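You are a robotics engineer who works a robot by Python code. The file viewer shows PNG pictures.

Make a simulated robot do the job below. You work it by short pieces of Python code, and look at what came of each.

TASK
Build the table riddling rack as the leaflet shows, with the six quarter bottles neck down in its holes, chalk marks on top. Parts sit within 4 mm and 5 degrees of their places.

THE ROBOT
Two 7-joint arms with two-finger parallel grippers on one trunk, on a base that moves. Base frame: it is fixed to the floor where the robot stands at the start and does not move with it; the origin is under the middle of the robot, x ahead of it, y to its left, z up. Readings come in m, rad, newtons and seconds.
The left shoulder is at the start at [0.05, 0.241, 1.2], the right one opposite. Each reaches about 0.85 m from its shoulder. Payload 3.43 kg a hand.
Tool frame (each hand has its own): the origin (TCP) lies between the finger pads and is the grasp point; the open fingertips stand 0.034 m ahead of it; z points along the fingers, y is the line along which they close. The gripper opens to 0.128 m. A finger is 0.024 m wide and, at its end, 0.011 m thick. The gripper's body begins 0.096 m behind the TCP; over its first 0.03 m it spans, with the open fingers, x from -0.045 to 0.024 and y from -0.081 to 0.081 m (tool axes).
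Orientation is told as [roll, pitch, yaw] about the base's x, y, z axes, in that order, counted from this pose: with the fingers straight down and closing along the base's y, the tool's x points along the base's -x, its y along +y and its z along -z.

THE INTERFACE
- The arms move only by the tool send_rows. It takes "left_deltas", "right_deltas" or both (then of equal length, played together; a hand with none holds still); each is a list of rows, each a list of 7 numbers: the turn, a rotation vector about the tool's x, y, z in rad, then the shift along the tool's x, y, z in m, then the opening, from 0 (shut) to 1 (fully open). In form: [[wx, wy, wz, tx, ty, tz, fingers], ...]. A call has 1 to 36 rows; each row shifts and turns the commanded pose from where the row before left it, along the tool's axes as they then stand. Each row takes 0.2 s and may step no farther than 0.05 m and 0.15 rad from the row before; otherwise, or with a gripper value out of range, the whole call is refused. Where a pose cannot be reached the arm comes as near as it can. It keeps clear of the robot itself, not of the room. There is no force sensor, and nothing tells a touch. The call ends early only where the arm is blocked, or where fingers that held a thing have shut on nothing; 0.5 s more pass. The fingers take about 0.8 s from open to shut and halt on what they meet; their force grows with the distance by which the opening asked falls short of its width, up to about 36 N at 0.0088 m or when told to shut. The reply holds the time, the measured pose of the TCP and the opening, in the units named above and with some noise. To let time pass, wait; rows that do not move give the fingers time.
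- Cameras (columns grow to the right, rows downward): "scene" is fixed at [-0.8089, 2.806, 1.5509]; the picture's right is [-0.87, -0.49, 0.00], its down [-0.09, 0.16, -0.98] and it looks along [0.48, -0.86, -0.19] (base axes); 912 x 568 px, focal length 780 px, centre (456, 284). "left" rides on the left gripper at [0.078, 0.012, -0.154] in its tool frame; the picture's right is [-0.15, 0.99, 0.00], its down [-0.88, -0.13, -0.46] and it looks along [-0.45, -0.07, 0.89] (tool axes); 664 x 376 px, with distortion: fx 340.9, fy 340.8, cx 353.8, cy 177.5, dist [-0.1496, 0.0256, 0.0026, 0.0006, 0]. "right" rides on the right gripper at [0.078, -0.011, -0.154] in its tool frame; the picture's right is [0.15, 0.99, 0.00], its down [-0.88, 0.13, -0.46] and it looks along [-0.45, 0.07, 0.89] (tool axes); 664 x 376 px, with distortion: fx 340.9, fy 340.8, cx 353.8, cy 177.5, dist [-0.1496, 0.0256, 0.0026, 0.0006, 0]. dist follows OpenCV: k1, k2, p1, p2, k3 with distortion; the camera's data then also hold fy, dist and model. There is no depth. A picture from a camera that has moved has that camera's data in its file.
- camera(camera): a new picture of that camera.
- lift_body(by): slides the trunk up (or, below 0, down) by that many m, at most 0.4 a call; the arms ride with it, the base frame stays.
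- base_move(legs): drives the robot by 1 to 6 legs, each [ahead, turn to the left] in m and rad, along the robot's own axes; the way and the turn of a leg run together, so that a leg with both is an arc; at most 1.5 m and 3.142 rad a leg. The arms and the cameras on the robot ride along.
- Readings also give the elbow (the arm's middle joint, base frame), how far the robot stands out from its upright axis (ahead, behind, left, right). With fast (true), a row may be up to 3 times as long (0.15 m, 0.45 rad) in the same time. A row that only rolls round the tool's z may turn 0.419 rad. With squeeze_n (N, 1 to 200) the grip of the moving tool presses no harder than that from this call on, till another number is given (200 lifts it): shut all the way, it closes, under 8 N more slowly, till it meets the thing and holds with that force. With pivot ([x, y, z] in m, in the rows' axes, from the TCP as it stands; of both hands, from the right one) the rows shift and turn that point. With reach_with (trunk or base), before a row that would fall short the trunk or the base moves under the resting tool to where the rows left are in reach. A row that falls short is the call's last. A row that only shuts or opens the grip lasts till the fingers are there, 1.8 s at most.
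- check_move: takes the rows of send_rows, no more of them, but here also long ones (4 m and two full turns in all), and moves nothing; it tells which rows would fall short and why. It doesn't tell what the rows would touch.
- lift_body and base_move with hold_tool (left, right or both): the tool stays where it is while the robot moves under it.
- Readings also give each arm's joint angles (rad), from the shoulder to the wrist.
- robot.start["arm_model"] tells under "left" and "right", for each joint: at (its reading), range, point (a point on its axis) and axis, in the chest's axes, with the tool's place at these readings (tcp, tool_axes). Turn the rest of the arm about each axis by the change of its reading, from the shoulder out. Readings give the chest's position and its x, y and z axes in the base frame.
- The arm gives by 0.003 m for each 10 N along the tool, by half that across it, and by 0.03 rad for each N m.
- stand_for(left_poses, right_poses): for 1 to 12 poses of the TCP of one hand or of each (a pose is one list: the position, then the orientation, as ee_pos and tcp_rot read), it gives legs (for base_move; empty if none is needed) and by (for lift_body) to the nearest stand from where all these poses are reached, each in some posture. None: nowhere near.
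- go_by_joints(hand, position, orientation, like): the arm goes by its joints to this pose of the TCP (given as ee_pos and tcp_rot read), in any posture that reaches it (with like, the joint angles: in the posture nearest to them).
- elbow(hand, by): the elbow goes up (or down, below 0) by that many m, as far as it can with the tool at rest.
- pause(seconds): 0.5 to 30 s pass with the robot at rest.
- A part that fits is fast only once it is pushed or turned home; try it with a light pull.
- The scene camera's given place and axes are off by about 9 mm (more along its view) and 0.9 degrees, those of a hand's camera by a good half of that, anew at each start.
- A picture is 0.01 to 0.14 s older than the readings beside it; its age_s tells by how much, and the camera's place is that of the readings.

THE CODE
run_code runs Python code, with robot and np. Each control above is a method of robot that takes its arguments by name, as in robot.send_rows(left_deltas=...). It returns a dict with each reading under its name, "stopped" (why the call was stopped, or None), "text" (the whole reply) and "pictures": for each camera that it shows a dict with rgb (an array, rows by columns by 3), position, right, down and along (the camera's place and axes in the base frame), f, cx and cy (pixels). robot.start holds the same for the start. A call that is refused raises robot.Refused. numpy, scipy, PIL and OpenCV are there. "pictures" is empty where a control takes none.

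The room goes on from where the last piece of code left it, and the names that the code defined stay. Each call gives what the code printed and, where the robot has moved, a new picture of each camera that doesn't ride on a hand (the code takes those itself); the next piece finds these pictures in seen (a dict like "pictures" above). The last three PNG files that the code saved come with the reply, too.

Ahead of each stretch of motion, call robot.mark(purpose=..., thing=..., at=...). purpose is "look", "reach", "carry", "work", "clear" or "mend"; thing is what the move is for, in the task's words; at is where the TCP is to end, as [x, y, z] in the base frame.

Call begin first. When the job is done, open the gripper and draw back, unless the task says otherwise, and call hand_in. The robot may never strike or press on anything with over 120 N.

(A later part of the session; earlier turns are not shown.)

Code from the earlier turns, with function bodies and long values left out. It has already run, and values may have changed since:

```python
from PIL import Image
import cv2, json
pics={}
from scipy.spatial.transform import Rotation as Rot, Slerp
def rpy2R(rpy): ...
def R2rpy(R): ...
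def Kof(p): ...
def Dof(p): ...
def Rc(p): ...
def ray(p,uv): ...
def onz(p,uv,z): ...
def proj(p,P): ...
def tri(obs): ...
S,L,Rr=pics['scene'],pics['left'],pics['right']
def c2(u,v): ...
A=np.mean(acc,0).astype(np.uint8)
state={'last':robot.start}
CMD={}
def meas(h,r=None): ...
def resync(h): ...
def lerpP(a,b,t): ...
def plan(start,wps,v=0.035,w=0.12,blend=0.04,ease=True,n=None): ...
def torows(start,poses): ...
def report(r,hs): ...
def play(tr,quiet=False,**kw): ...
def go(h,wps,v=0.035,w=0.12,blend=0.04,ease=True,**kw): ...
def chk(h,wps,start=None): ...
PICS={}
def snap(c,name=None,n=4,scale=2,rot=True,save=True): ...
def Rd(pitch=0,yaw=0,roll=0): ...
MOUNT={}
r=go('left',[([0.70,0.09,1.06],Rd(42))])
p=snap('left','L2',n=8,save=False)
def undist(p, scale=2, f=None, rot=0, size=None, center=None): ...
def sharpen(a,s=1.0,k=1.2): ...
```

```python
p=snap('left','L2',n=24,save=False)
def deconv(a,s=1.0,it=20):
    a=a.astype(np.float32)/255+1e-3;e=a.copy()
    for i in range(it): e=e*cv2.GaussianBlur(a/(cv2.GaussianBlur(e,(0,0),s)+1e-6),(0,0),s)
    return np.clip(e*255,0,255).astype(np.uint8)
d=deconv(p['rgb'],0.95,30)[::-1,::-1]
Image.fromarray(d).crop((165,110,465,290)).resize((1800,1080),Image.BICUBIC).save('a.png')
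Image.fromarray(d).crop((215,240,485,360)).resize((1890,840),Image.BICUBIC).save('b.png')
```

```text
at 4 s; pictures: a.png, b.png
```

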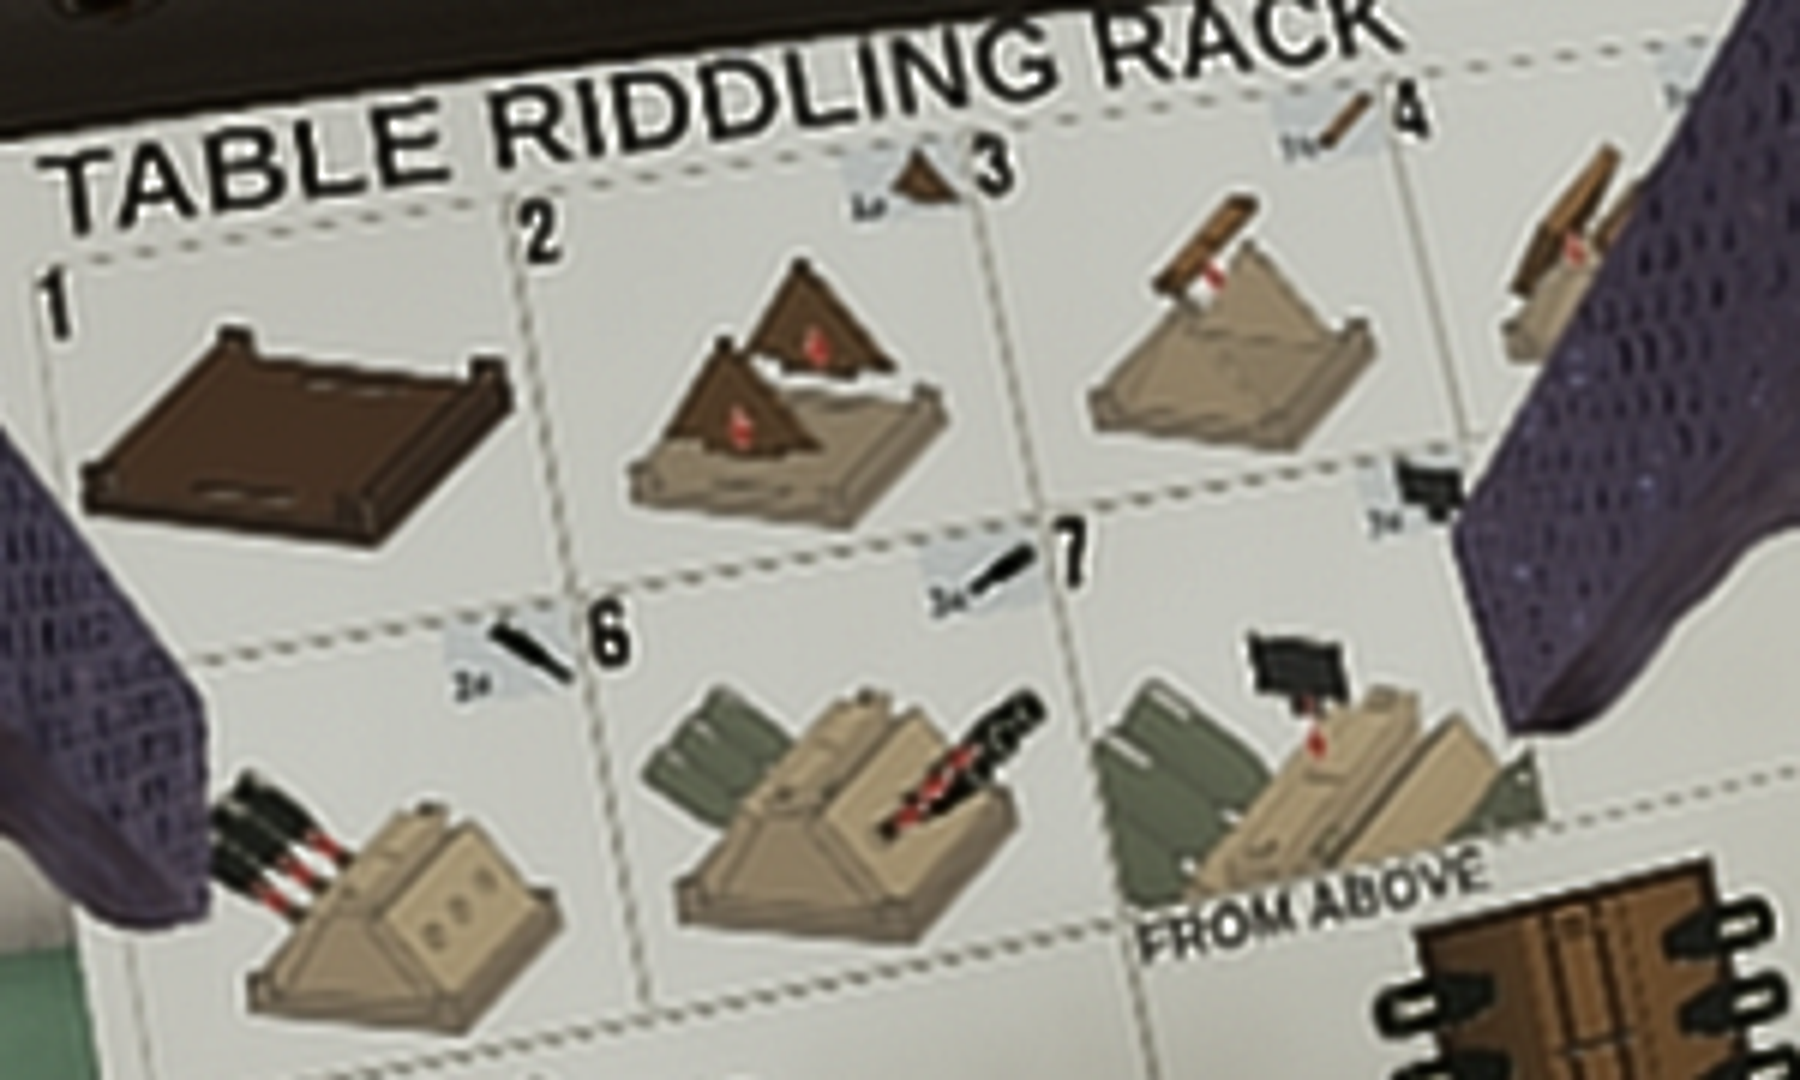

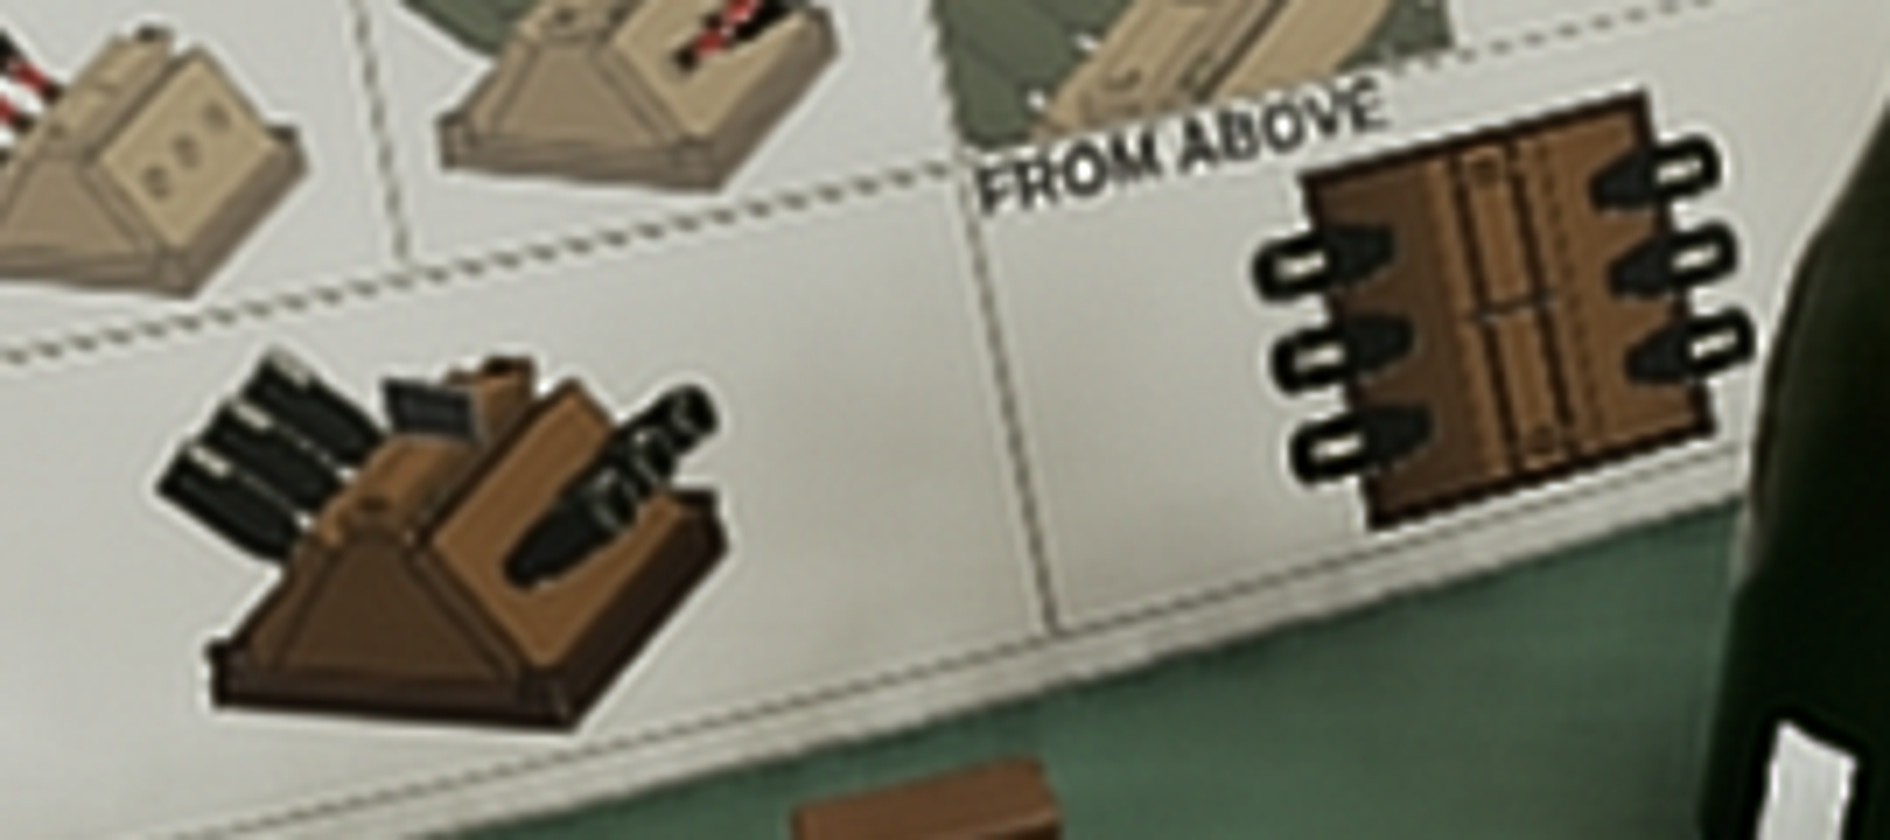

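```python
AM=robot.start['arm_model']
def rodr(a,t):
    K=np.array([[0,-a[2],a[1]],[a[2],0,-a[0]],[-a[1],a[0],0]]);return np.eye(3)+np.sin(t)*K+(1-np.cos(t))*K@K
ARM={h:dict(at=np.array(AM[h]['at']),rng=np.array(AM[h]['range']),pt=np.array(AM[h]['point']),ax=np.array([np.array(a)/np.linalg.norm(a) for a in AM[h]['axis']]),tcp=np.array(AM[h]['tcp']),R=np.array(AM[h]['tool_axes']).T) for h in AM}
def fk(h,q,full=False):
    A=ARM[h];R=np.eye(3);t=np.zeros(3);pts=[];axs=[]
    for i in range(7):
        pts.append(R@A['pt'][i]+t);axs.append(R@A['ax'][i])
        Ri=rodr(A['ax'][i],q[i]-A['at'][i]);t=t+R@(A['pt'][i]-Ri@A['pt'][i]);R=R@Ri
    p=R@A['tcp']+t;Rt=R@A['R']
    return (p,Rt,np.array(pts),np.array(axs)) if full else (p,Rt)
def chest(r=None):
    r=r or state['last'];return np.array(r['chest position']),np.array(r['chest axes']).T
def stand(x,y,hd,z=1.1993): return np.array([x,y,z]),rodr([0,0,1],np.radians(hd))
def ik(h,P,R,q0,ch=None,it=60,center=0.0):
    c,C=ch or chest();P=C.T@(np.array(P)-c);R=C.T@R;q=np.array(q0,float);rng=ARM[h]['rng'];lo=rng[:,0]+0.03;hi=rng[:,1]-0.03
    mid=(lo+hi)/2
    for k in range(it):
        p,Rt,pts,axs=fk(h,q,True)
        e=np.r_[P-p,0.25*Rot.from_matrix(R@Rt.T).as_rotvec()]
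        if np.linalg.norm(e)<2e-4 and (k>3 or center==0): break
        J=np.vstack([np.cross(axs,p-pts).T,0.25*axs.T])
        m=np.minimum(q-lo,hi-q);W=np.diag(np.clip(m/0.3,0.02,1))
        Jp=W@J.T@np.linalg.inv(J@W@J.T+1e-4*np.eye(6));dq=Jp@e
        if center and k<4:
            g=np.where(m<0.5,np.sign(mid-q)*(0.5-m),0);dq+=center*(np.eye(7)-np.linalg.pinv(J)@J)@g
        s=np.abs(dq).max();q=np.clip(q+dq*min(1,0.3/max(s,1e-9)),lo,hi)
    return q,np.linalg.norm(e)
r=state['last'];c,C=chest()
for h in ('left','right'):
    p,R,pts,axs=fk(h,r[h+'_joint angles'],True);print(c+C@p,r[h+'_ee_pos'],np.degrees(R2rpy(C@R)),np.degrees(r[h+'_tcp_rot']))
    print(np.linalg.norm(pts[3]-pts[1]),np.linalg.norm(pts[5]-pts[3]),np.linalg.norm(p-pts[5]))
for nm in ('L1','L2'):
    p=PICS[nm];print(p['R'].T@(p['position']-p['tcp']),'\n',p['R'].T@Rc(p))
print(r['text'])
Image.fromarray(deconv(PICS['L1']['rgb'],0.95,15)).crop((260,20,560,280)).resize((1500,1300),Image.BICUBIC).point(lambda x:min(255,x*1.7)).save('a.png')
```

```text
[0.7001 0.0909 1.057 ] [0.6986, 0.0907, 1.058] [  0.0965 -41.714    0.0997] [  0.1146 -41.7686   0.1146]
0.3107059968529438 0.3007066658741843 0.23600010983792116
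[ 0.2765 -0.4056  1.0762] [0.2751, -0.4074, 1.0766] [ 0.011  -0.0929  0.0446] [-0.0573  0.     -0.0573]
0.31055979553490115 0.30069402097401593 0.23600002118643973
[ 0.0753  0.0117 -0.1548] 
 [[-0.1466 -0.8814 -0.4491]
 [ 0.9892 -0.1307 -0.0663]
 [-0.0003 -0.454   0.891 ]]
[ 0.0751  0.0108 -0.1539] 
 [[-0.1459 -0.8809 -0.4503]
 [ 0.9893 -0.1298 -0.0665]
 [ 0.0002 -0.4552  0.8904]]
clock: 4.3
left_ee_pos: [0.6986, 0.0907, 1.058]
left_tcp_rot: [0.002, -0.729, 0.002]
left_grip_width: 0.128
left_joint angles: [1.693, 0.319, -1.655, 1.262, -2.073, 1.162, -2.065]
left_elbow: [0.3497, 0.3181, 1.2342]
right_ee_pos: [0.2751, -0.4074, 1.0766]
right_tcp_rot: [-0.001, 0.0, -0.001]
right_grip_width: 0.1281
right_joint angles: [0.644, 1.93, -0.38, 2.241, -1.166, 1.614, -2.642]
right_elbow: [0.0066, -0.5334, 1.293]
left joints allow a turn about the tool's z of: [1.047, -5.585]
trunk travel left (down, up): [-0.371, 0.03]
robot x, y, heading: [-0.0012, 0.001, 0.002]
stands out: [0.731, 0.28, 0.384, 0.605]
chest position: [0.001, 0.0009, 1.1982]
chest axes: [[1.0, 0.0, -0.0001], [0.0, 1.0, 0.0001], [0.0001, -0.0001, 1.0]]
at 4 s; pictures: a.png
```

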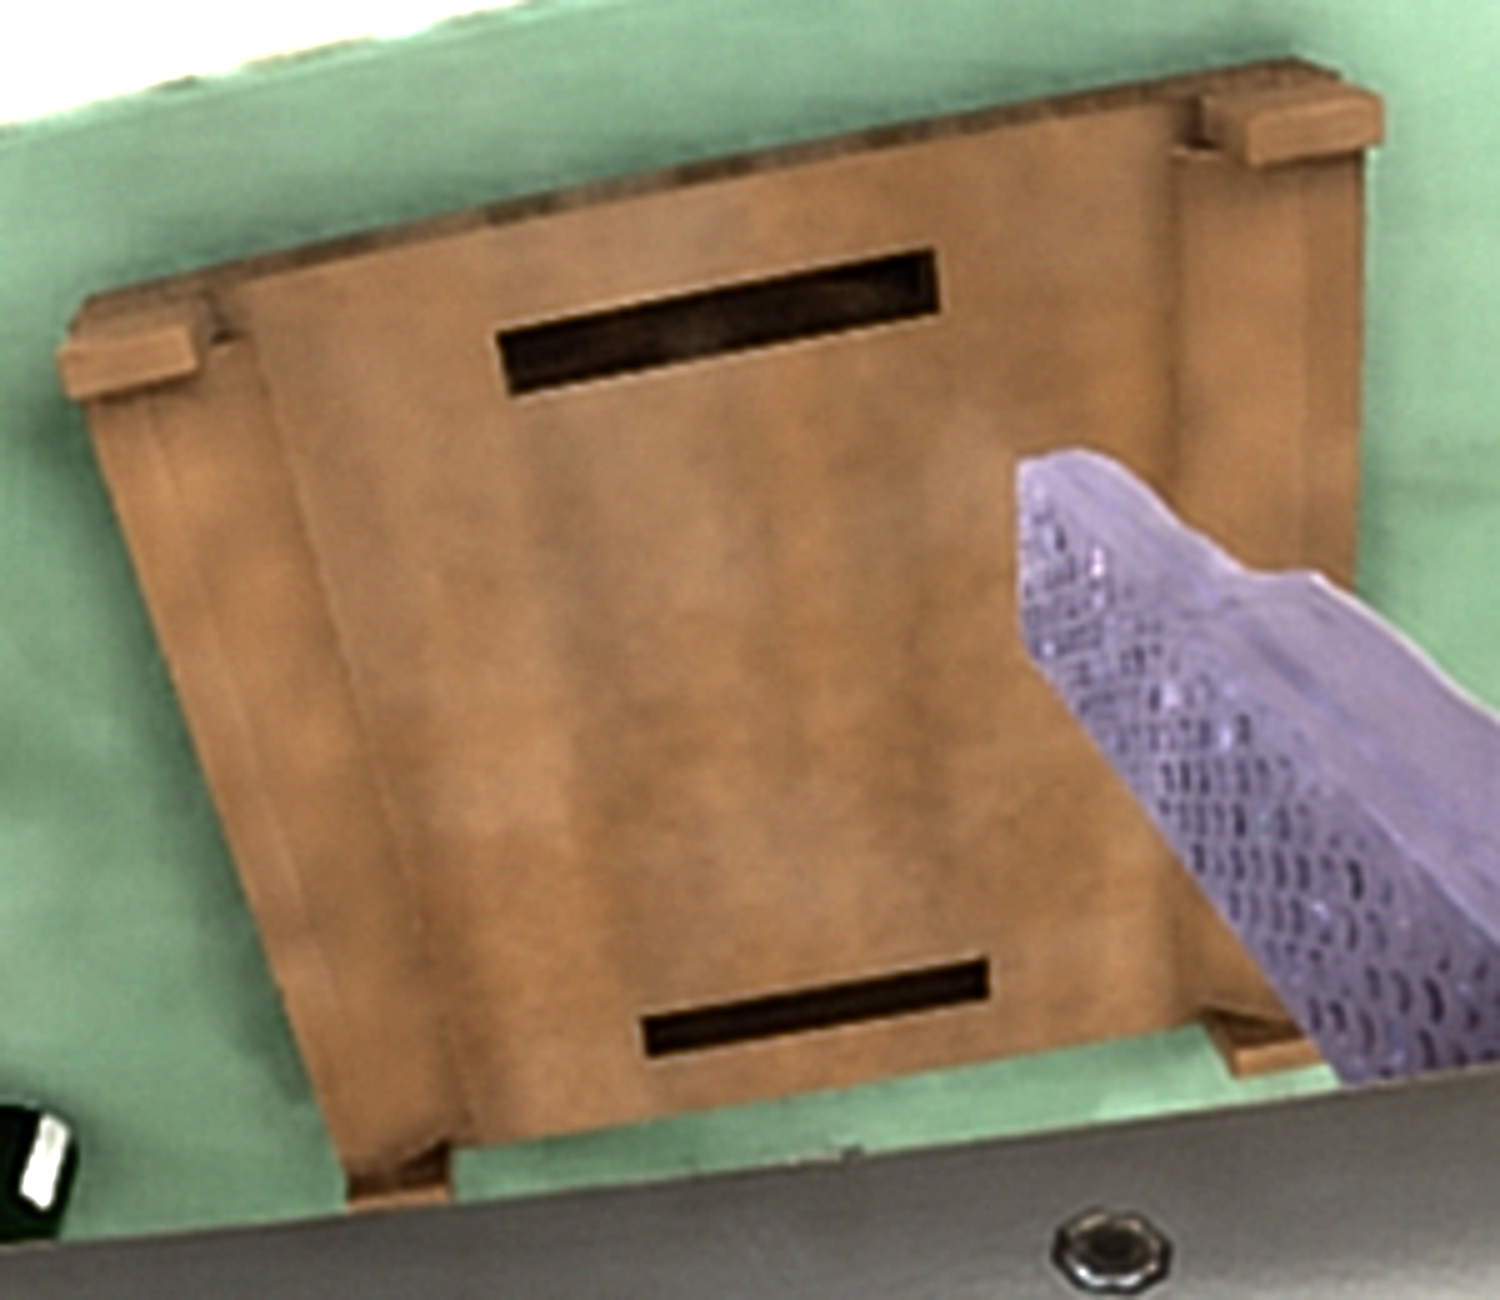

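```python
PICS['L0']=dict(pics['left'],cam='left');PICS['R0']=dict(pics['right'],cam='right');PICS['S']=dict(S,rgb=A,cam='scene')
for k,h in(('L0','left'),('R0','right')): PICS[k]['tcp'],PICS[k]['R']=meas(h,robot.start)
L1,L2=PICS['L1'],PICS['L2']
def a1(u,v): return (260+u/5-0.5,20+v/5-0.5)
def h2(u,v): return (u/2-0.5,v/2-0.5)
def l2(u,v): return (664-u/3-0.5,376-v/3-0.5)
for a,b in [((497,332),(762,402)),((934,248),(906,377)),((942,311),(908,395)),((510,396),(764,421))]:
    print('slot',tri([(L1,a1(*a)),(L,h2(*b))]))
print('blk',tri([(L1,a1(351,1210)),(L2,l2(1090,1047))]))
print('tablecorner',tri([(L1,h2(54,247)),(L,h2(160,420)),(Rr,h2(606,384))]))
for z in (0.82,0.83):
  for a in [(640,1017),(988,957),(990,998),(646,1057)]: print('far',onz(L1,a1(*a),z))
print('capA',tri([(L1,h2(28,487)),(S,c2(1180,215))]));print('capB',tri([(L1,h2(270,456)),(S,c2(1080,255))]))
print('capD',tri([(L2,l2(1528,597)),(S,c2(820,243))]));print('capE',tri([(L2,l2(1661,456)),(S,c2(790,208))]))
for nm,uv in dict(C=(977,228),F=(703,202)).items(): print(nm,onz(S,c2(*uv),0.99))
print('ridge slot',onz(L2,l2(1818,770),0.81),onz(L2,l2(1690,690),0.81),onz(L2,l2(1900,820),0.81))
print('gable corner',tri([(L1,h2(1256,108)),(L,h2(1218,337))]))
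print('board',onz(L1,h2(1187,310),0.79),onz(L1,h2(1187,340),0.79))
```

```text
slot (array([0.4884, 0.1429, 0.8265]), [array([ 1.2, -0.3]), array([-1. ,  0.2])])
slot (array([0.4809, 0.262 , 0.8286]), [array([ 0.3, -0. ]), array([-0.3,  0. ])])
slot (array([0.4996, 0.2641, 0.8263]), [array([ 0.2, -0. ]), array([-0.2,  0. ])])
slot (array([0.5078, 0.1432, 0.8251]), [array([ 0.7, -0.2]), array([-0.6,  0.1])])
blk (array([0.8405, 0.0339, 0.7984]), [array([0.4, 0.1]), array([-0.7, -0.2])])
tablecorner (array([ 0.4535, -0.4573,  0.7857]), [array([0.6, 0.9]), array([-0.7,  1.5]), array([ 1. , -2.8])])
far [0.7401 0.1567 0.82  ]
far [0.7331 0.2798 0.82  ]
far [0.7518 0.2809 0.82  ]
far [0.7589 0.1571 0.82  ]
far [0.7317 0.1566 0.83  ]
far [0.7249 0.277  0.83  ]
far [0.7432 0.2781 0.83  ]
far [0.7501 0.157  0.83  ]
capA (array([ 0.5505, -0.3491,  0.999 ]), [array([-5.4, -4.2]), array([-2.,  0.])])
capB (array([ 0.5488, -0.1381,  0.9972]), [array([-3.7, -5.4]), array([-1.7, -0.5])])
capD (array([ 0.7601, -0.0758,  1.0042]), [array([-3.1, -9.7]), array([-1. , -1.7])])
capE (array([ 0.8575, -0.2038,  1.0079]), [array([-0.7, -5.5]), array([-0.4, -1.3])])
C [ 0.6931 -0.2517  0.99  ]
F [ 0.9787 -0.2611  0.99  ]
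ridge slot [ 0.9027 -0.3938  0.81  ] [ 1.0043 -0.3951  0.81  ] [ 0.85   -0.3947  0.81  ]
gable corner (array([0.4839, 0.5371, 0.8262]), [array([0.7, 0.1]), array([-0.6, -0.1])])
board [0.6728 0.5387 0.79  ] [0.7054 0.5461 0.79  ]
at 4 s; pictures: none, as the robot has not moved
```

```python
def onplane(p,uv,P0,n):
    o,d=ray(p,uv);n=np.array(n,float);return o+d*((np.array(P0)-o)@n)/(d@n)
def crop(p,box,s,name,pts=None,gain=1.0,dec=0,lines=None,grid=False):
    from PIL import ImageDraw
    a=deconv(p['rgb'],0.95,dec) if dec else p['rgb']
    a=np.clip(a.astype(float)*gain,0,255).astype(np.uint8)
    im=Image.fromarray(a).crop(box);im=im.resize((int(im.width*s),int(im.height*s)),Image.BICUBIC);d=ImageDraw.Draw(im)
    T=lambda uv:((uv[0]+0.5-box[0])*s,(uv[1]+0.5-box[1])*s)
    if pts is not None:
        for uv in proj(p,pts):
            x,y=T(uv);d.ellipse((x-2,y-2,x+2,y+2),fill=(255,0,0))
    for ln in (lines or []):
        col=(0,255,255)
        if isinstance(ln,tuple): ln,col=ln
        ln=np.array(ln,float);dn=np.vstack([np.linspace(a_,b_,8) for a_,b_ in zip(ln[:-1],ln[1:])])
        Q=(dn-p['position'])@Rc(p);ok=(Q[:,2]>0.02)&(np.hypot(Q[:,0],Q[:,1])<1.6*Q[:,2])
        uv=proj(p,dn)
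        for i in range(len(uv)-1):
            if ok[i] and ok[i+1]: d.line([T(uv[i]),T(uv[i+1])],fill=col,width=1)
    if name: im.save(name)
    return im
S2=snap('scene','S2',save=False)
ln=[[[x,0,0],[x,0,1.6]] for x in (0,0.1,0.2)]
crop(S2,(440,100,720,568),3,'a.png',lines=ln,pts=[state['last']['left_ee_pos'],state['last']['left_elbow']])
print(onplane(S2,(583,440),[0,0.17,0],[0,1,0]),onplane(S2,(594,295),[0,0.08,0],[0,1,0]),onplane(S2,(610,335),[0,0.1,0],[0,1,0]))
print(onz(L1,h2(664,57),0.785),onz(L1,h2(440,112),0.785),onz(L,h2(700,312),0.785))
```

```text
[0.1153 0.17   0.4377] [0.1223 0.08   0.9731] [0.0492 0.1    0.834 ]
[0.4122 0.1145 0.785 ] [ 0.4212 -0.0541  0.785 ] [0.4196 0.1034 0.785 ]
at 4 s; pictures: a.png
```

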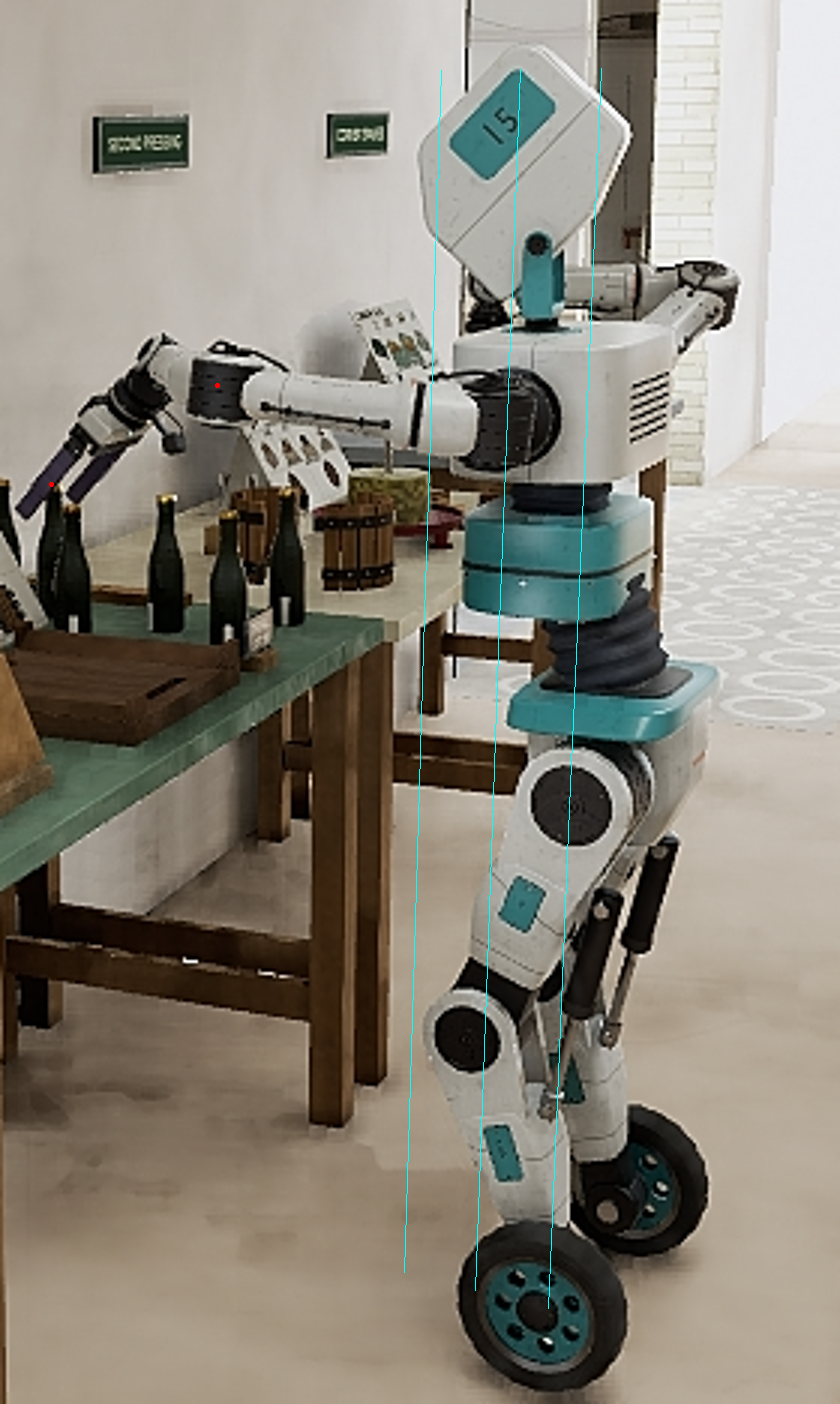

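```python
for nm,p,base,cap in (('B',L1,h2(393,302),h2(269,457)),('A',L1,h2(186,345),h2(27,488)),('D',L2,l2(1441,1090),l2(1528,597)),('E',L2,l2(1605,845),l2(1661,456))):
    b=onz(p,base,0.785);print(nm,b,[onz(p,cap,z)[:2] for z in (0.97,0.985,1.0)])
print(robot.stand_for(left_poses=[[0.55,0.645,1.0,0,0,1.57],[0.74,0.22,1.0,0,0,1.57],[0.494,0.2,1.0,0,0,1.57]],right_poses=[[0.9,-0.395,0.81,0,0.35,3.14]]))
```

```text
B [ 0.565  -0.1471  0.785 ] [array([ 0.5772, -0.166 ]), array([ 0.5664, -0.1509]), array([ 0.5556, -0.1358])]
A [ 0.5715 -0.3719  0.785 ] [array([ 0.5802, -0.3975]), array([ 0.5693, -0.3714]), array([ 0.5584, -0.3452])]
D [ 0.7943 -0.0975  0.785 ] [array([ 0.8471, -0.1396]), array([ 0.8169, -0.116 ]), array([ 0.7868, -0.0924])]
E [ 0.9141 -0.2646  0.785 ] [array([ 0.9879, -0.3259]), array([ 0.944, -0.284]), array([ 0.9   , -0.2421])]
{'stopped': None, 'text': 'legs: [[0.225, 0.0], [0.0, 0.262]]\nby: -0.1', 'legs': [[0.225, 0.0], [0.0, 0.262]], 'by': -0.1, 'pictures': {}}
at 4 s; pictures: scene
```

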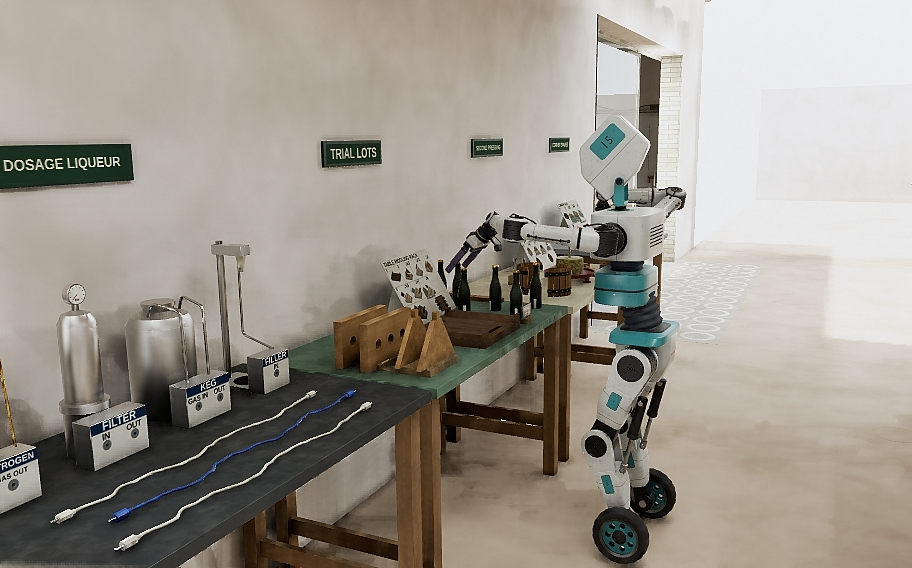

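```python
robot.mark(purpose='reach',thing='gable of the rack',at=[0.70,0.09,1.06])
r=robot.base_move(legs=[[0.07,0.33],[0.175,0]],hold_tool='left');state['last']=r
print(r['text'],r['stopped'])
for h in ('left','right'): CMD[h][0],CMD[h][1]=meas(h)
p=snap('right','R1');p=snap('left','L3')
```

```text
clock: 11.3
left_ee_pos: [0.696, 0.0891, 1.0589]
left_tcp_rot: [-0.002, -0.734, 0.005]
left_grip_width: 0.128
left_joint angles: [1.78, -0.019, -1.627, 1.815, -2.119, 1.438, -1.557]
left_elbow: [0.4972, 0.3874, 1.2639]
right_ee_pos: [0.6226, -0.2283, 1.0764]
right_tcp_rot: [-0.001, 0.002, 0.332]
right_grip_width: 0.1281
right_joint angles: [0.632, 1.932, -0.375, 2.239, -1.166, 1.611, -2.644]
right_elbow: [0.4092, -0.4373, 1.2962]
trunk travel left (down, up): [-0.371, 0.03]
robot x, y, heading: [0.2339, 0.0632, 0.33]
stands out: [0.501, 0.28, 0.293, 0.604]
chest position: [0.2307, 0.0668, 1.1994]
chest axes: [[0.9456, 0.3254, 0.0003], [-0.3254, 0.9456, 0.0], [-0.0003, -0.0001, 1.0]] None
at 11 s; pictures: scene, R1.png, L3.png
```

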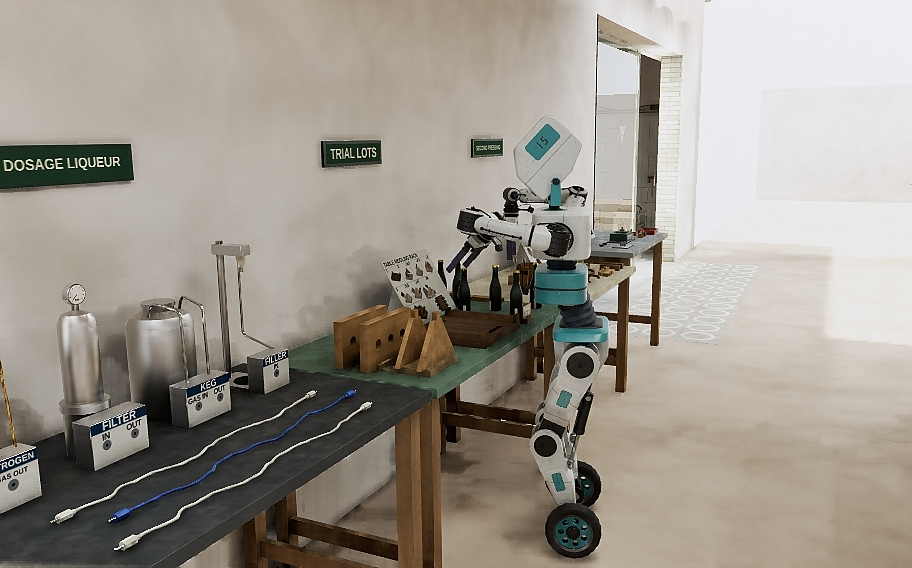

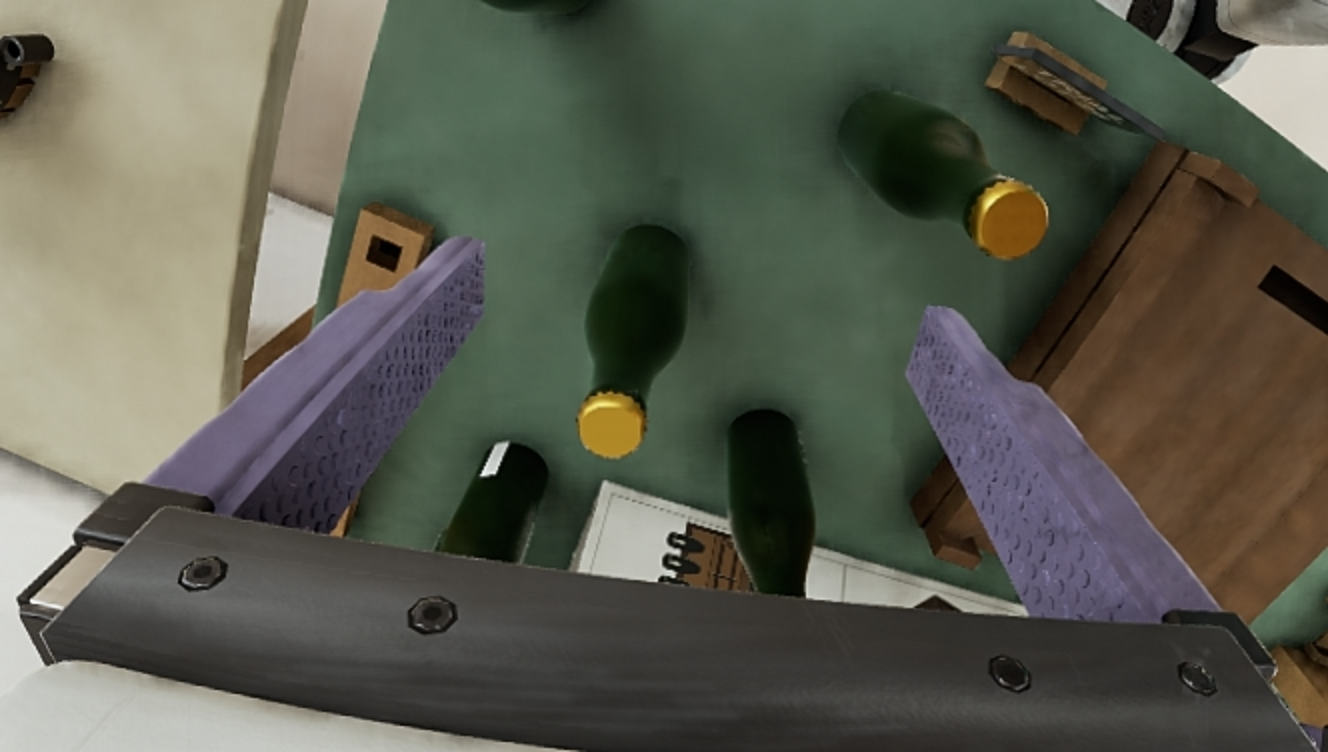

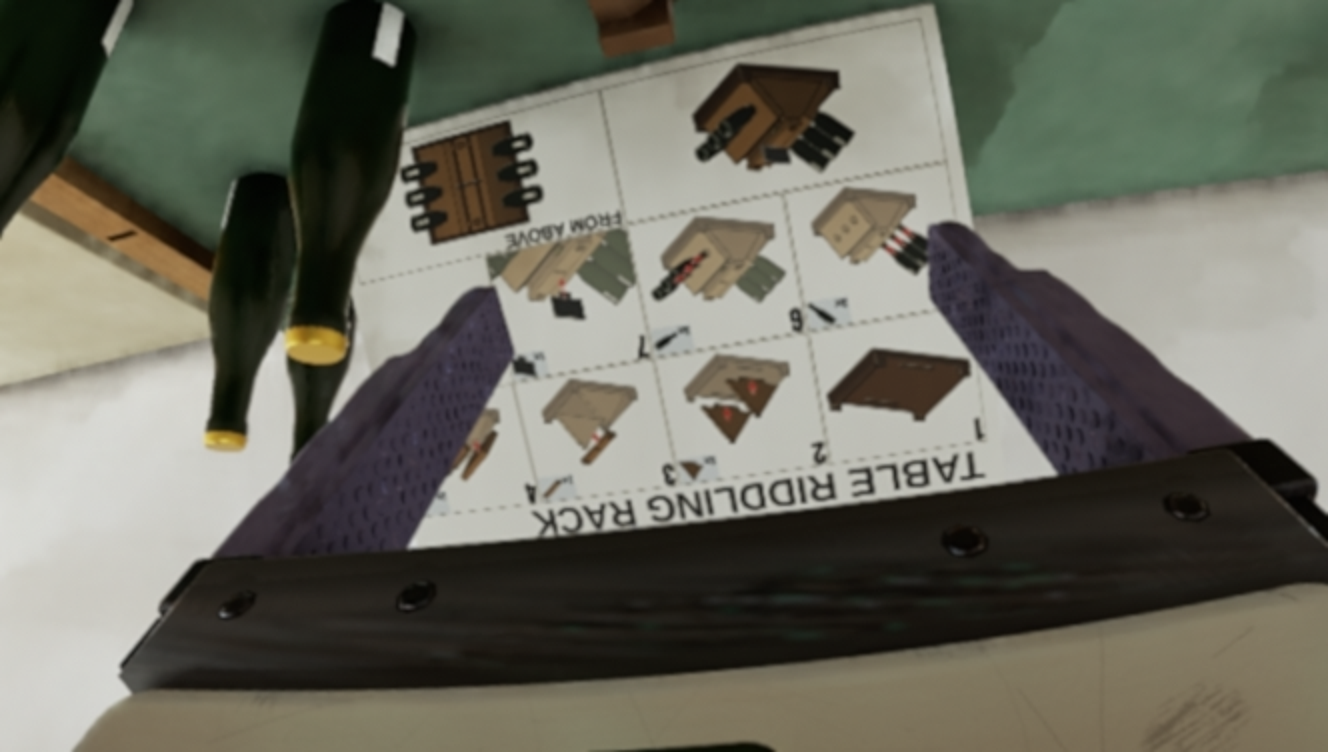

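```python
chk('left',[([0.72,0.2,0.99],Rd(0,92.5)),([0.52,0.23,1.02],Rd(0,92.5)),([0.55,0.56,1.13],Rd(0,92.5))])
robot.mark(purpose='look',thing='slots in the base of the rack',at=[0.72,0.2,0.99])
r=go('left',[([0.72,0.2,0.99],Rd(0,92.5))])
p=snap('left','L4')
r=go('left',[([0.52,0.22,1.0],Rd(0,92.5))])
p=snap('left','L5')
```

```text
22 every row is in reach
left pos [0.7188 0.1996 0.9907] rpy [ 0.2 -0.1 92.6] grip 0.128 err mm [-1.2 -0.4  0.7] deg [0.11 0.18 0.15] q [ 1.54  0.02 -1.42  1.15 -1.66  1.7  -0.73]
left pos [0.5212 0.2183 1.0009] rpy [ 0.1 -0.1 92.6] grip 0.128 err mm [ 1.2 -1.7  0.9] deg [0.05 0.06 0.15] q [ 1.52  0.4  -1.4   2.11 -1.53  1.73 -0.16]
at 17 s; pictures: scene, L4.png, L5.png
```

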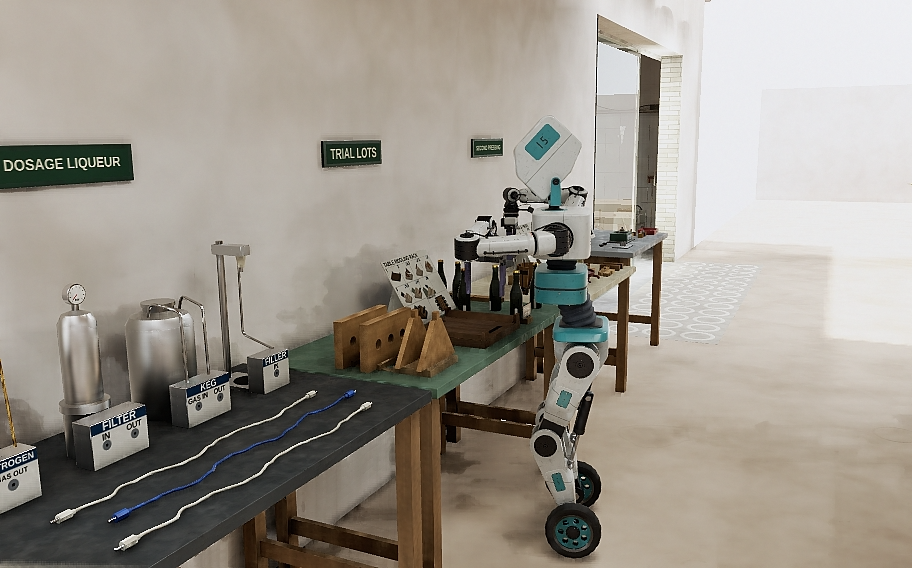

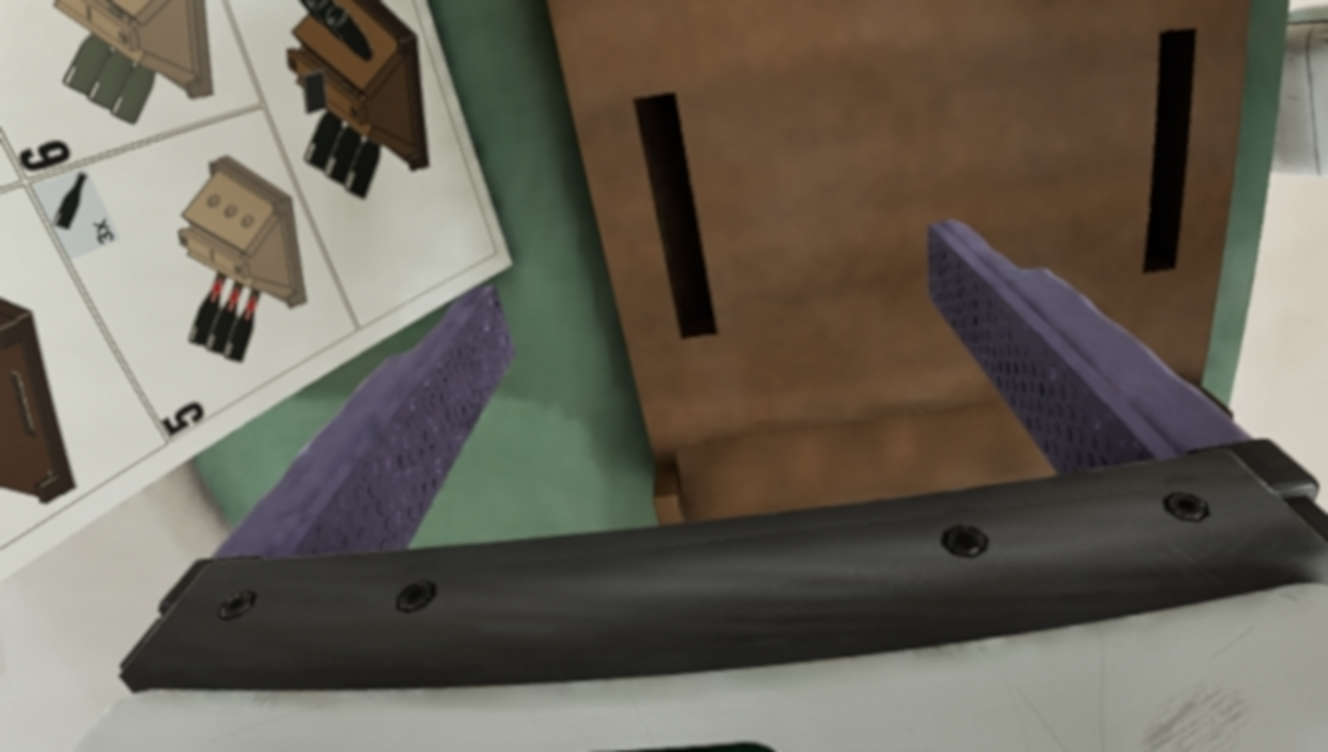

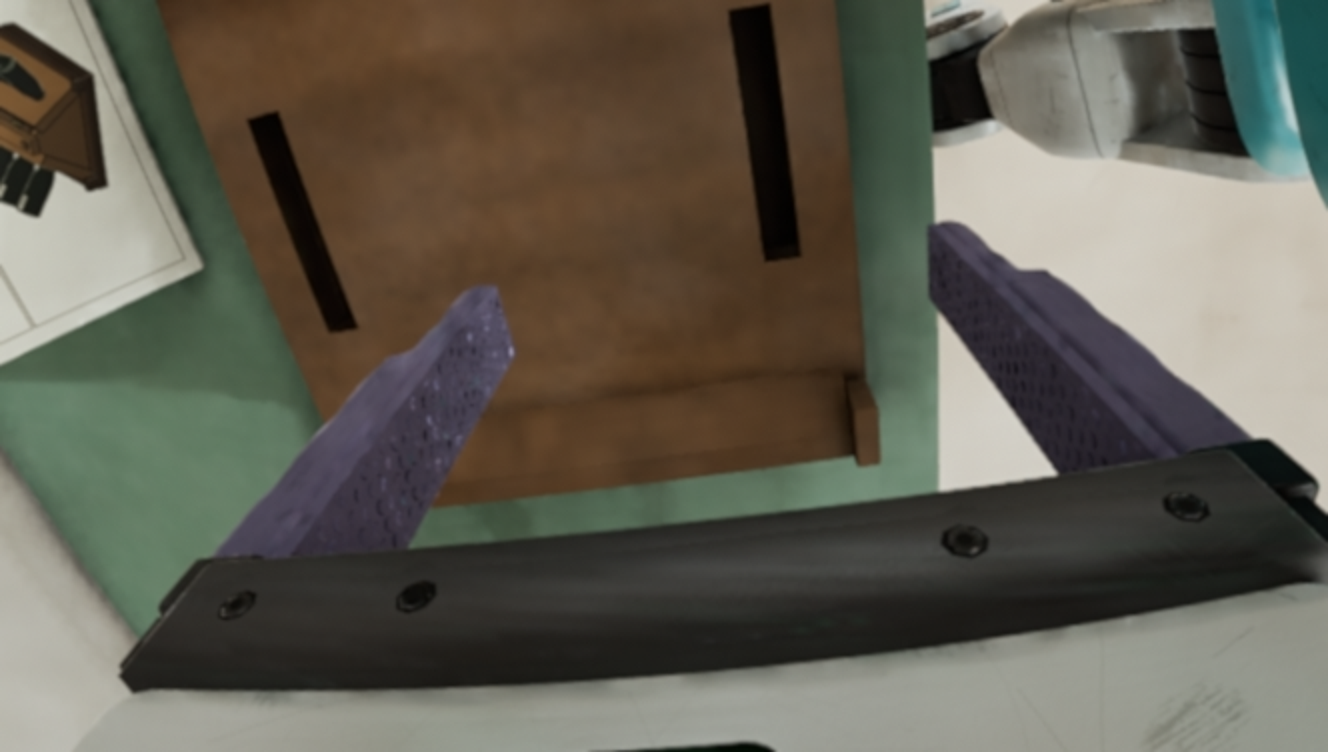

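```python
robot.mark(purpose='reach',thing='gable of the rack',at=[0.52,0.56,1.11])
r=go('left',[([0.52,0.38,1.10],),([0.52,0.56,1.11],Rd(0,92.5))],blend=0.08)
p=snap('left','L6')
def bil(a,uv):
    from scipy.ndimage import map_coordinates
    return map_coordinates(a,[uv[...,1],uv[...,0]],order=3,mode='nearest')
def und(p,uv): return cv2.undistortPointsIter(np.array(uv,float).reshape(-1,1,2),Kof(p),Dof(p),None,None,(3,100,1e-10))[:,0]
def dis(p,n):
    n=np.atleast_2d(n);return cv2.projectPoints(np.c_[n,np.ones(len(n))],np.zeros(3),np.zeros(3),Kof(p),Dof(p))[0][:,0]
def edgepts(p,a,b,rad=3,m=0.12,N=20,ch=(0.5,0.35,0.15),sign=0):
    g=p['rgb'].astype(float)@np.array(ch);na,nb=und(p,[a,b]);ts=np.linspace(m,1-m,N)
    c=dis(p,na+np.outer(ts,nb-na));d=np.array(b,float)-a;d/=np.linalg.norm(d);n=np.array([-d[1],d[0]])
    s=np.arange(-rad,rad+1e-6,0.05);uv=c[:,None]+s[None,:,None]*n
    G=bil(g,uv+0.6*n)-bil(g,uv-0.6*n);G=np.abs(G) if sign==0 else G*sign
    k=G.argmax(1);return c+np.outer(s[k],n),G.max(1)
def fitline(n):
    w=np.ones(len(n))
    for it in range(5):
        c=(n*w[:,None]).sum(0)/w.sum();v=np.linalg.svd((n-c)*np.sqrt(w)[:,None])[2][1];e=(n-c)@v*341;w=1/(1+(e/0.3)**2)
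    return np.r_[v,-v@c]
def quad(p,cs,rad=2.5,**kw):
    cs=np.array(cs,float)
    for it in range(2):
        Ls=[]
        for i in range(4):
            a,b=cs[i],cs[(i+1)%4];l=np.linalg.norm(a-b)
            e,g=edgepts(p,a,b,rad,m=min(0.3,2.5/l),**kw);Ls.append(fitline(und(p,e)))
        new=[]
        for i in range(4):
            x=np.cross(Ls[i-1],Ls[i]);new.append(dis(p,x[:2]/x[2])[0])
        cs=np.array(new)
    return cs
OBS={}
def addobs(nm,pic,uv): OBS.setdefault(nm,{})[pic]=np.array(uv,float)
# corner order: (-x,-y),(-x,+y),(+x,+y),(+x,-y)
Q={('n','L0'):[h2(762,402),h2(906,377),h2(908,395),h2(764,421)],
('n','L1'):[a1(497,332),a1(934,248),a1(942,311),a1(510,396)],
('f','L1'):[a1(640,1017),a1(988,957),a1(990,998),a1(646,1057)],
('n','L4'):[h2(1196,29),h2(1175,268),h2(1143,272),h2(1160,31)],
('f','L4'):[h2(676,93),h2(717,333),h2(682,338),h2(634,99)],
('n','L5'):[h2(770,4),h2(801,257),h2(764,261),h2(728,10)],
('f','L5'):[h2(277,111),h2(357,327),h2(330,332),h2(247,120)]}
for (s,k),cs in Q.items():
    c=quad(PICS[k],cs);print(s,k,np.abs(c-cs).max())
    for i in range(4): addobs(s+str(i),k,c[i])
for nm in OBS: print(nm,tri([(PICS[k],uv) for k,uv in OBS[nm].items()]))
for nm in ('L1','L2','L3','L4','L5','L6','R1'):
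    p=PICS[nm];print(nm,p['R'].T@(p['position']-p['tcp']))
```

```text
left pos [0.5199 0.5606 1.11  ] rpy [ 0.1  0.  92.5] grip 0.128 err mm [-0.1  0.6  0. ] deg [-0.    0.06  0.03] q [ 1.79  1.14 -1.39  1.7  -1.42  1.94 -1.25]
n L0 1.4061420140535574
n L1 0.4169771843814374
f L1 0.38707129248302863
n L4 0.5820652525598575
f L4 0.6636752693884205
n L5 0.5458342342287494
f L5 0.7067131417738892
n0 (array([0.4869, 0.1392, 0.831 ]), [array([-1.8,  0.5]), array([-1.7, -0.3]), array([-0.2,  1.9]), array([-0.2,  4. ])])
n1 (array([0.4792, 0.2589, 0.8311]), [array([-2. ,  0.1]), array([-1.4, -0.6]), array([-0.5,  1.2]), array([-0. ,  3.7])])
n2 (array([0.4973, 0.2603, 0.8304]), [array([-2.1,  0.2]), array([-1.4, -0.7]), array([-0.7,  1.4]), array([0.2, 3.7])])
n3 (array([0.5051, 0.1407, 0.8306]), [array([-2.5,  0.6]), array([-1.1, -0.5]), array([-0.3,  2.2]), array([0. , 4.4])])
f0 (array([0.7285, 0.1534, 0.8315]), [array([-2.3, -1. ]), array([0.5, 1.1]), array([-1.7,  3.3])])
f1 (array([0.7218, 0.2727, 0.8308]), [array([-2.1, -1.2]), array([-0.2,  0.6]), array([-1.,  3.])])
f2 (array([0.7405, 0.2742, 0.8299]), [array([-2. , -1.1]), array([-0.2,  0.5]), array([-0.8,  2.9])])
f3 (array([0.7471, 0.1542, 0.8306]), [array([-1.8, -1. ]), array([0.4, 1. ]), array([-1.7,  2.6])])
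L1 [ 0.0753  0.0117 -0.1548]
L2 [ 0.0751  0.0108 -0.1539]
L3 [ 0.0762  0.0124 -0.1552]
L4 [ 0.0762  0.0117 -0.1545]
L5 [ 0.0771  0.0116 -0.1542]
L6 [ 0.0783  0.0118 -0.1545]
R1 [ 0.0783 -0.0118 -0.156 ]
at 20 s; pictures: scene, L6.png
```

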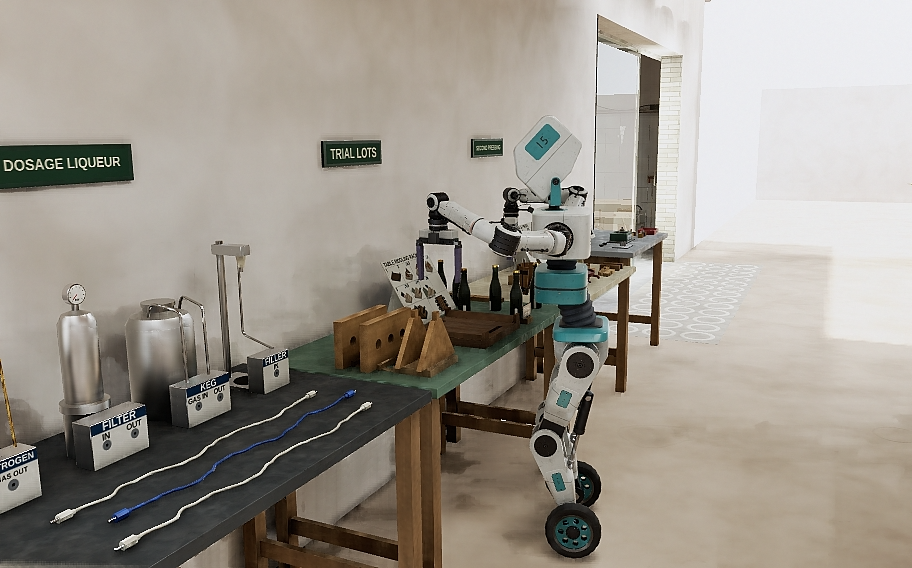

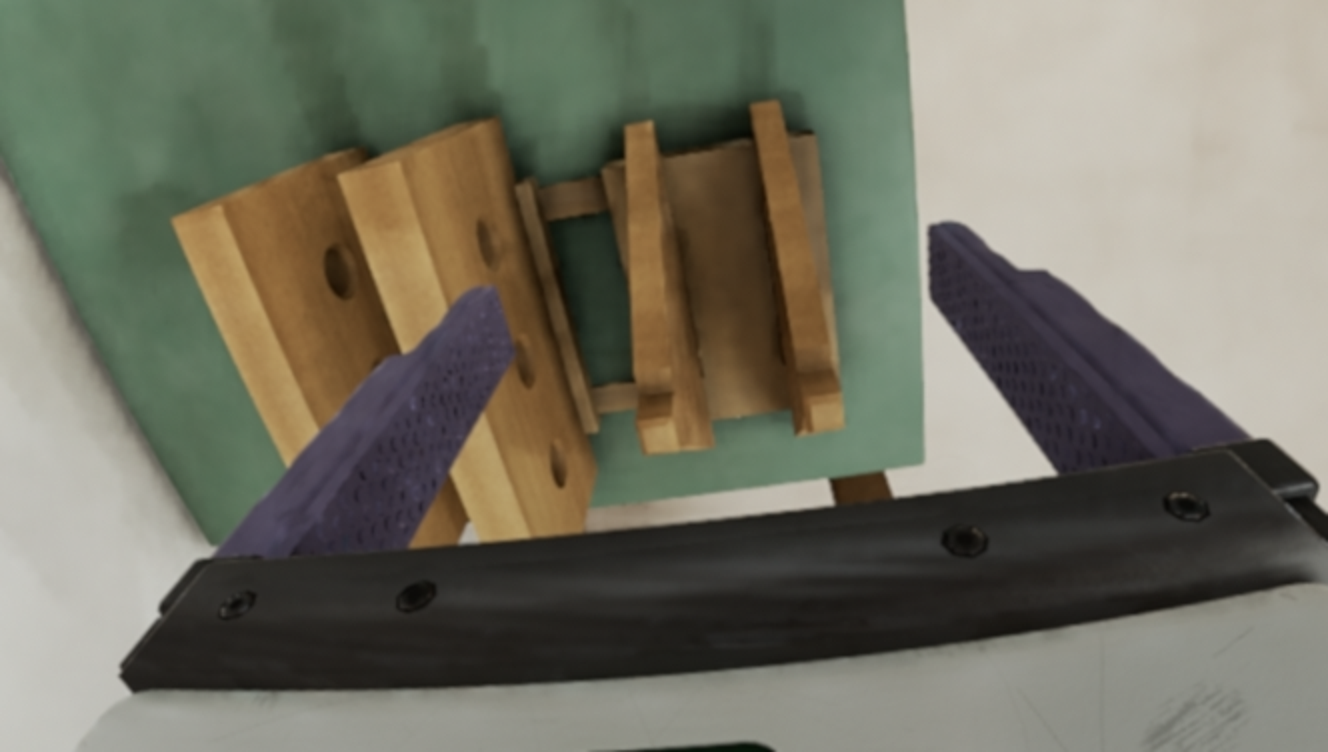

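```python
def mosaic(ims,name,cols=2):
    w=max(i.width for i in ims);h=max(i.height for i in ims);rows=(len(ims)+cols-1)//cols
    M=Image.new('RGB',(w*cols,h*rows))
    for k,i in enumerate(ims): M.paste(i,((k%cols)*w,(k//cols)*h))
    M.save(name)
mosaic([crop(PICS['L3'],(210,130,280,200),10,None,dec=15,gain=1.3),crop(PICS['L6'],(445,95,515,165),10,None,dec=15,gain=1.2),crop(PICS['R0'],(195,105,265,175),10,None),crop(PICS['R1'],(435,135,505,205),10,None,gain=1.5)],'a.png')
crop(PICS['L6'],(250,40,450,240),7,'b.png',dec=15,gain=1.3);
```

```text
at 20 s; pictures: a.png, b.png
```

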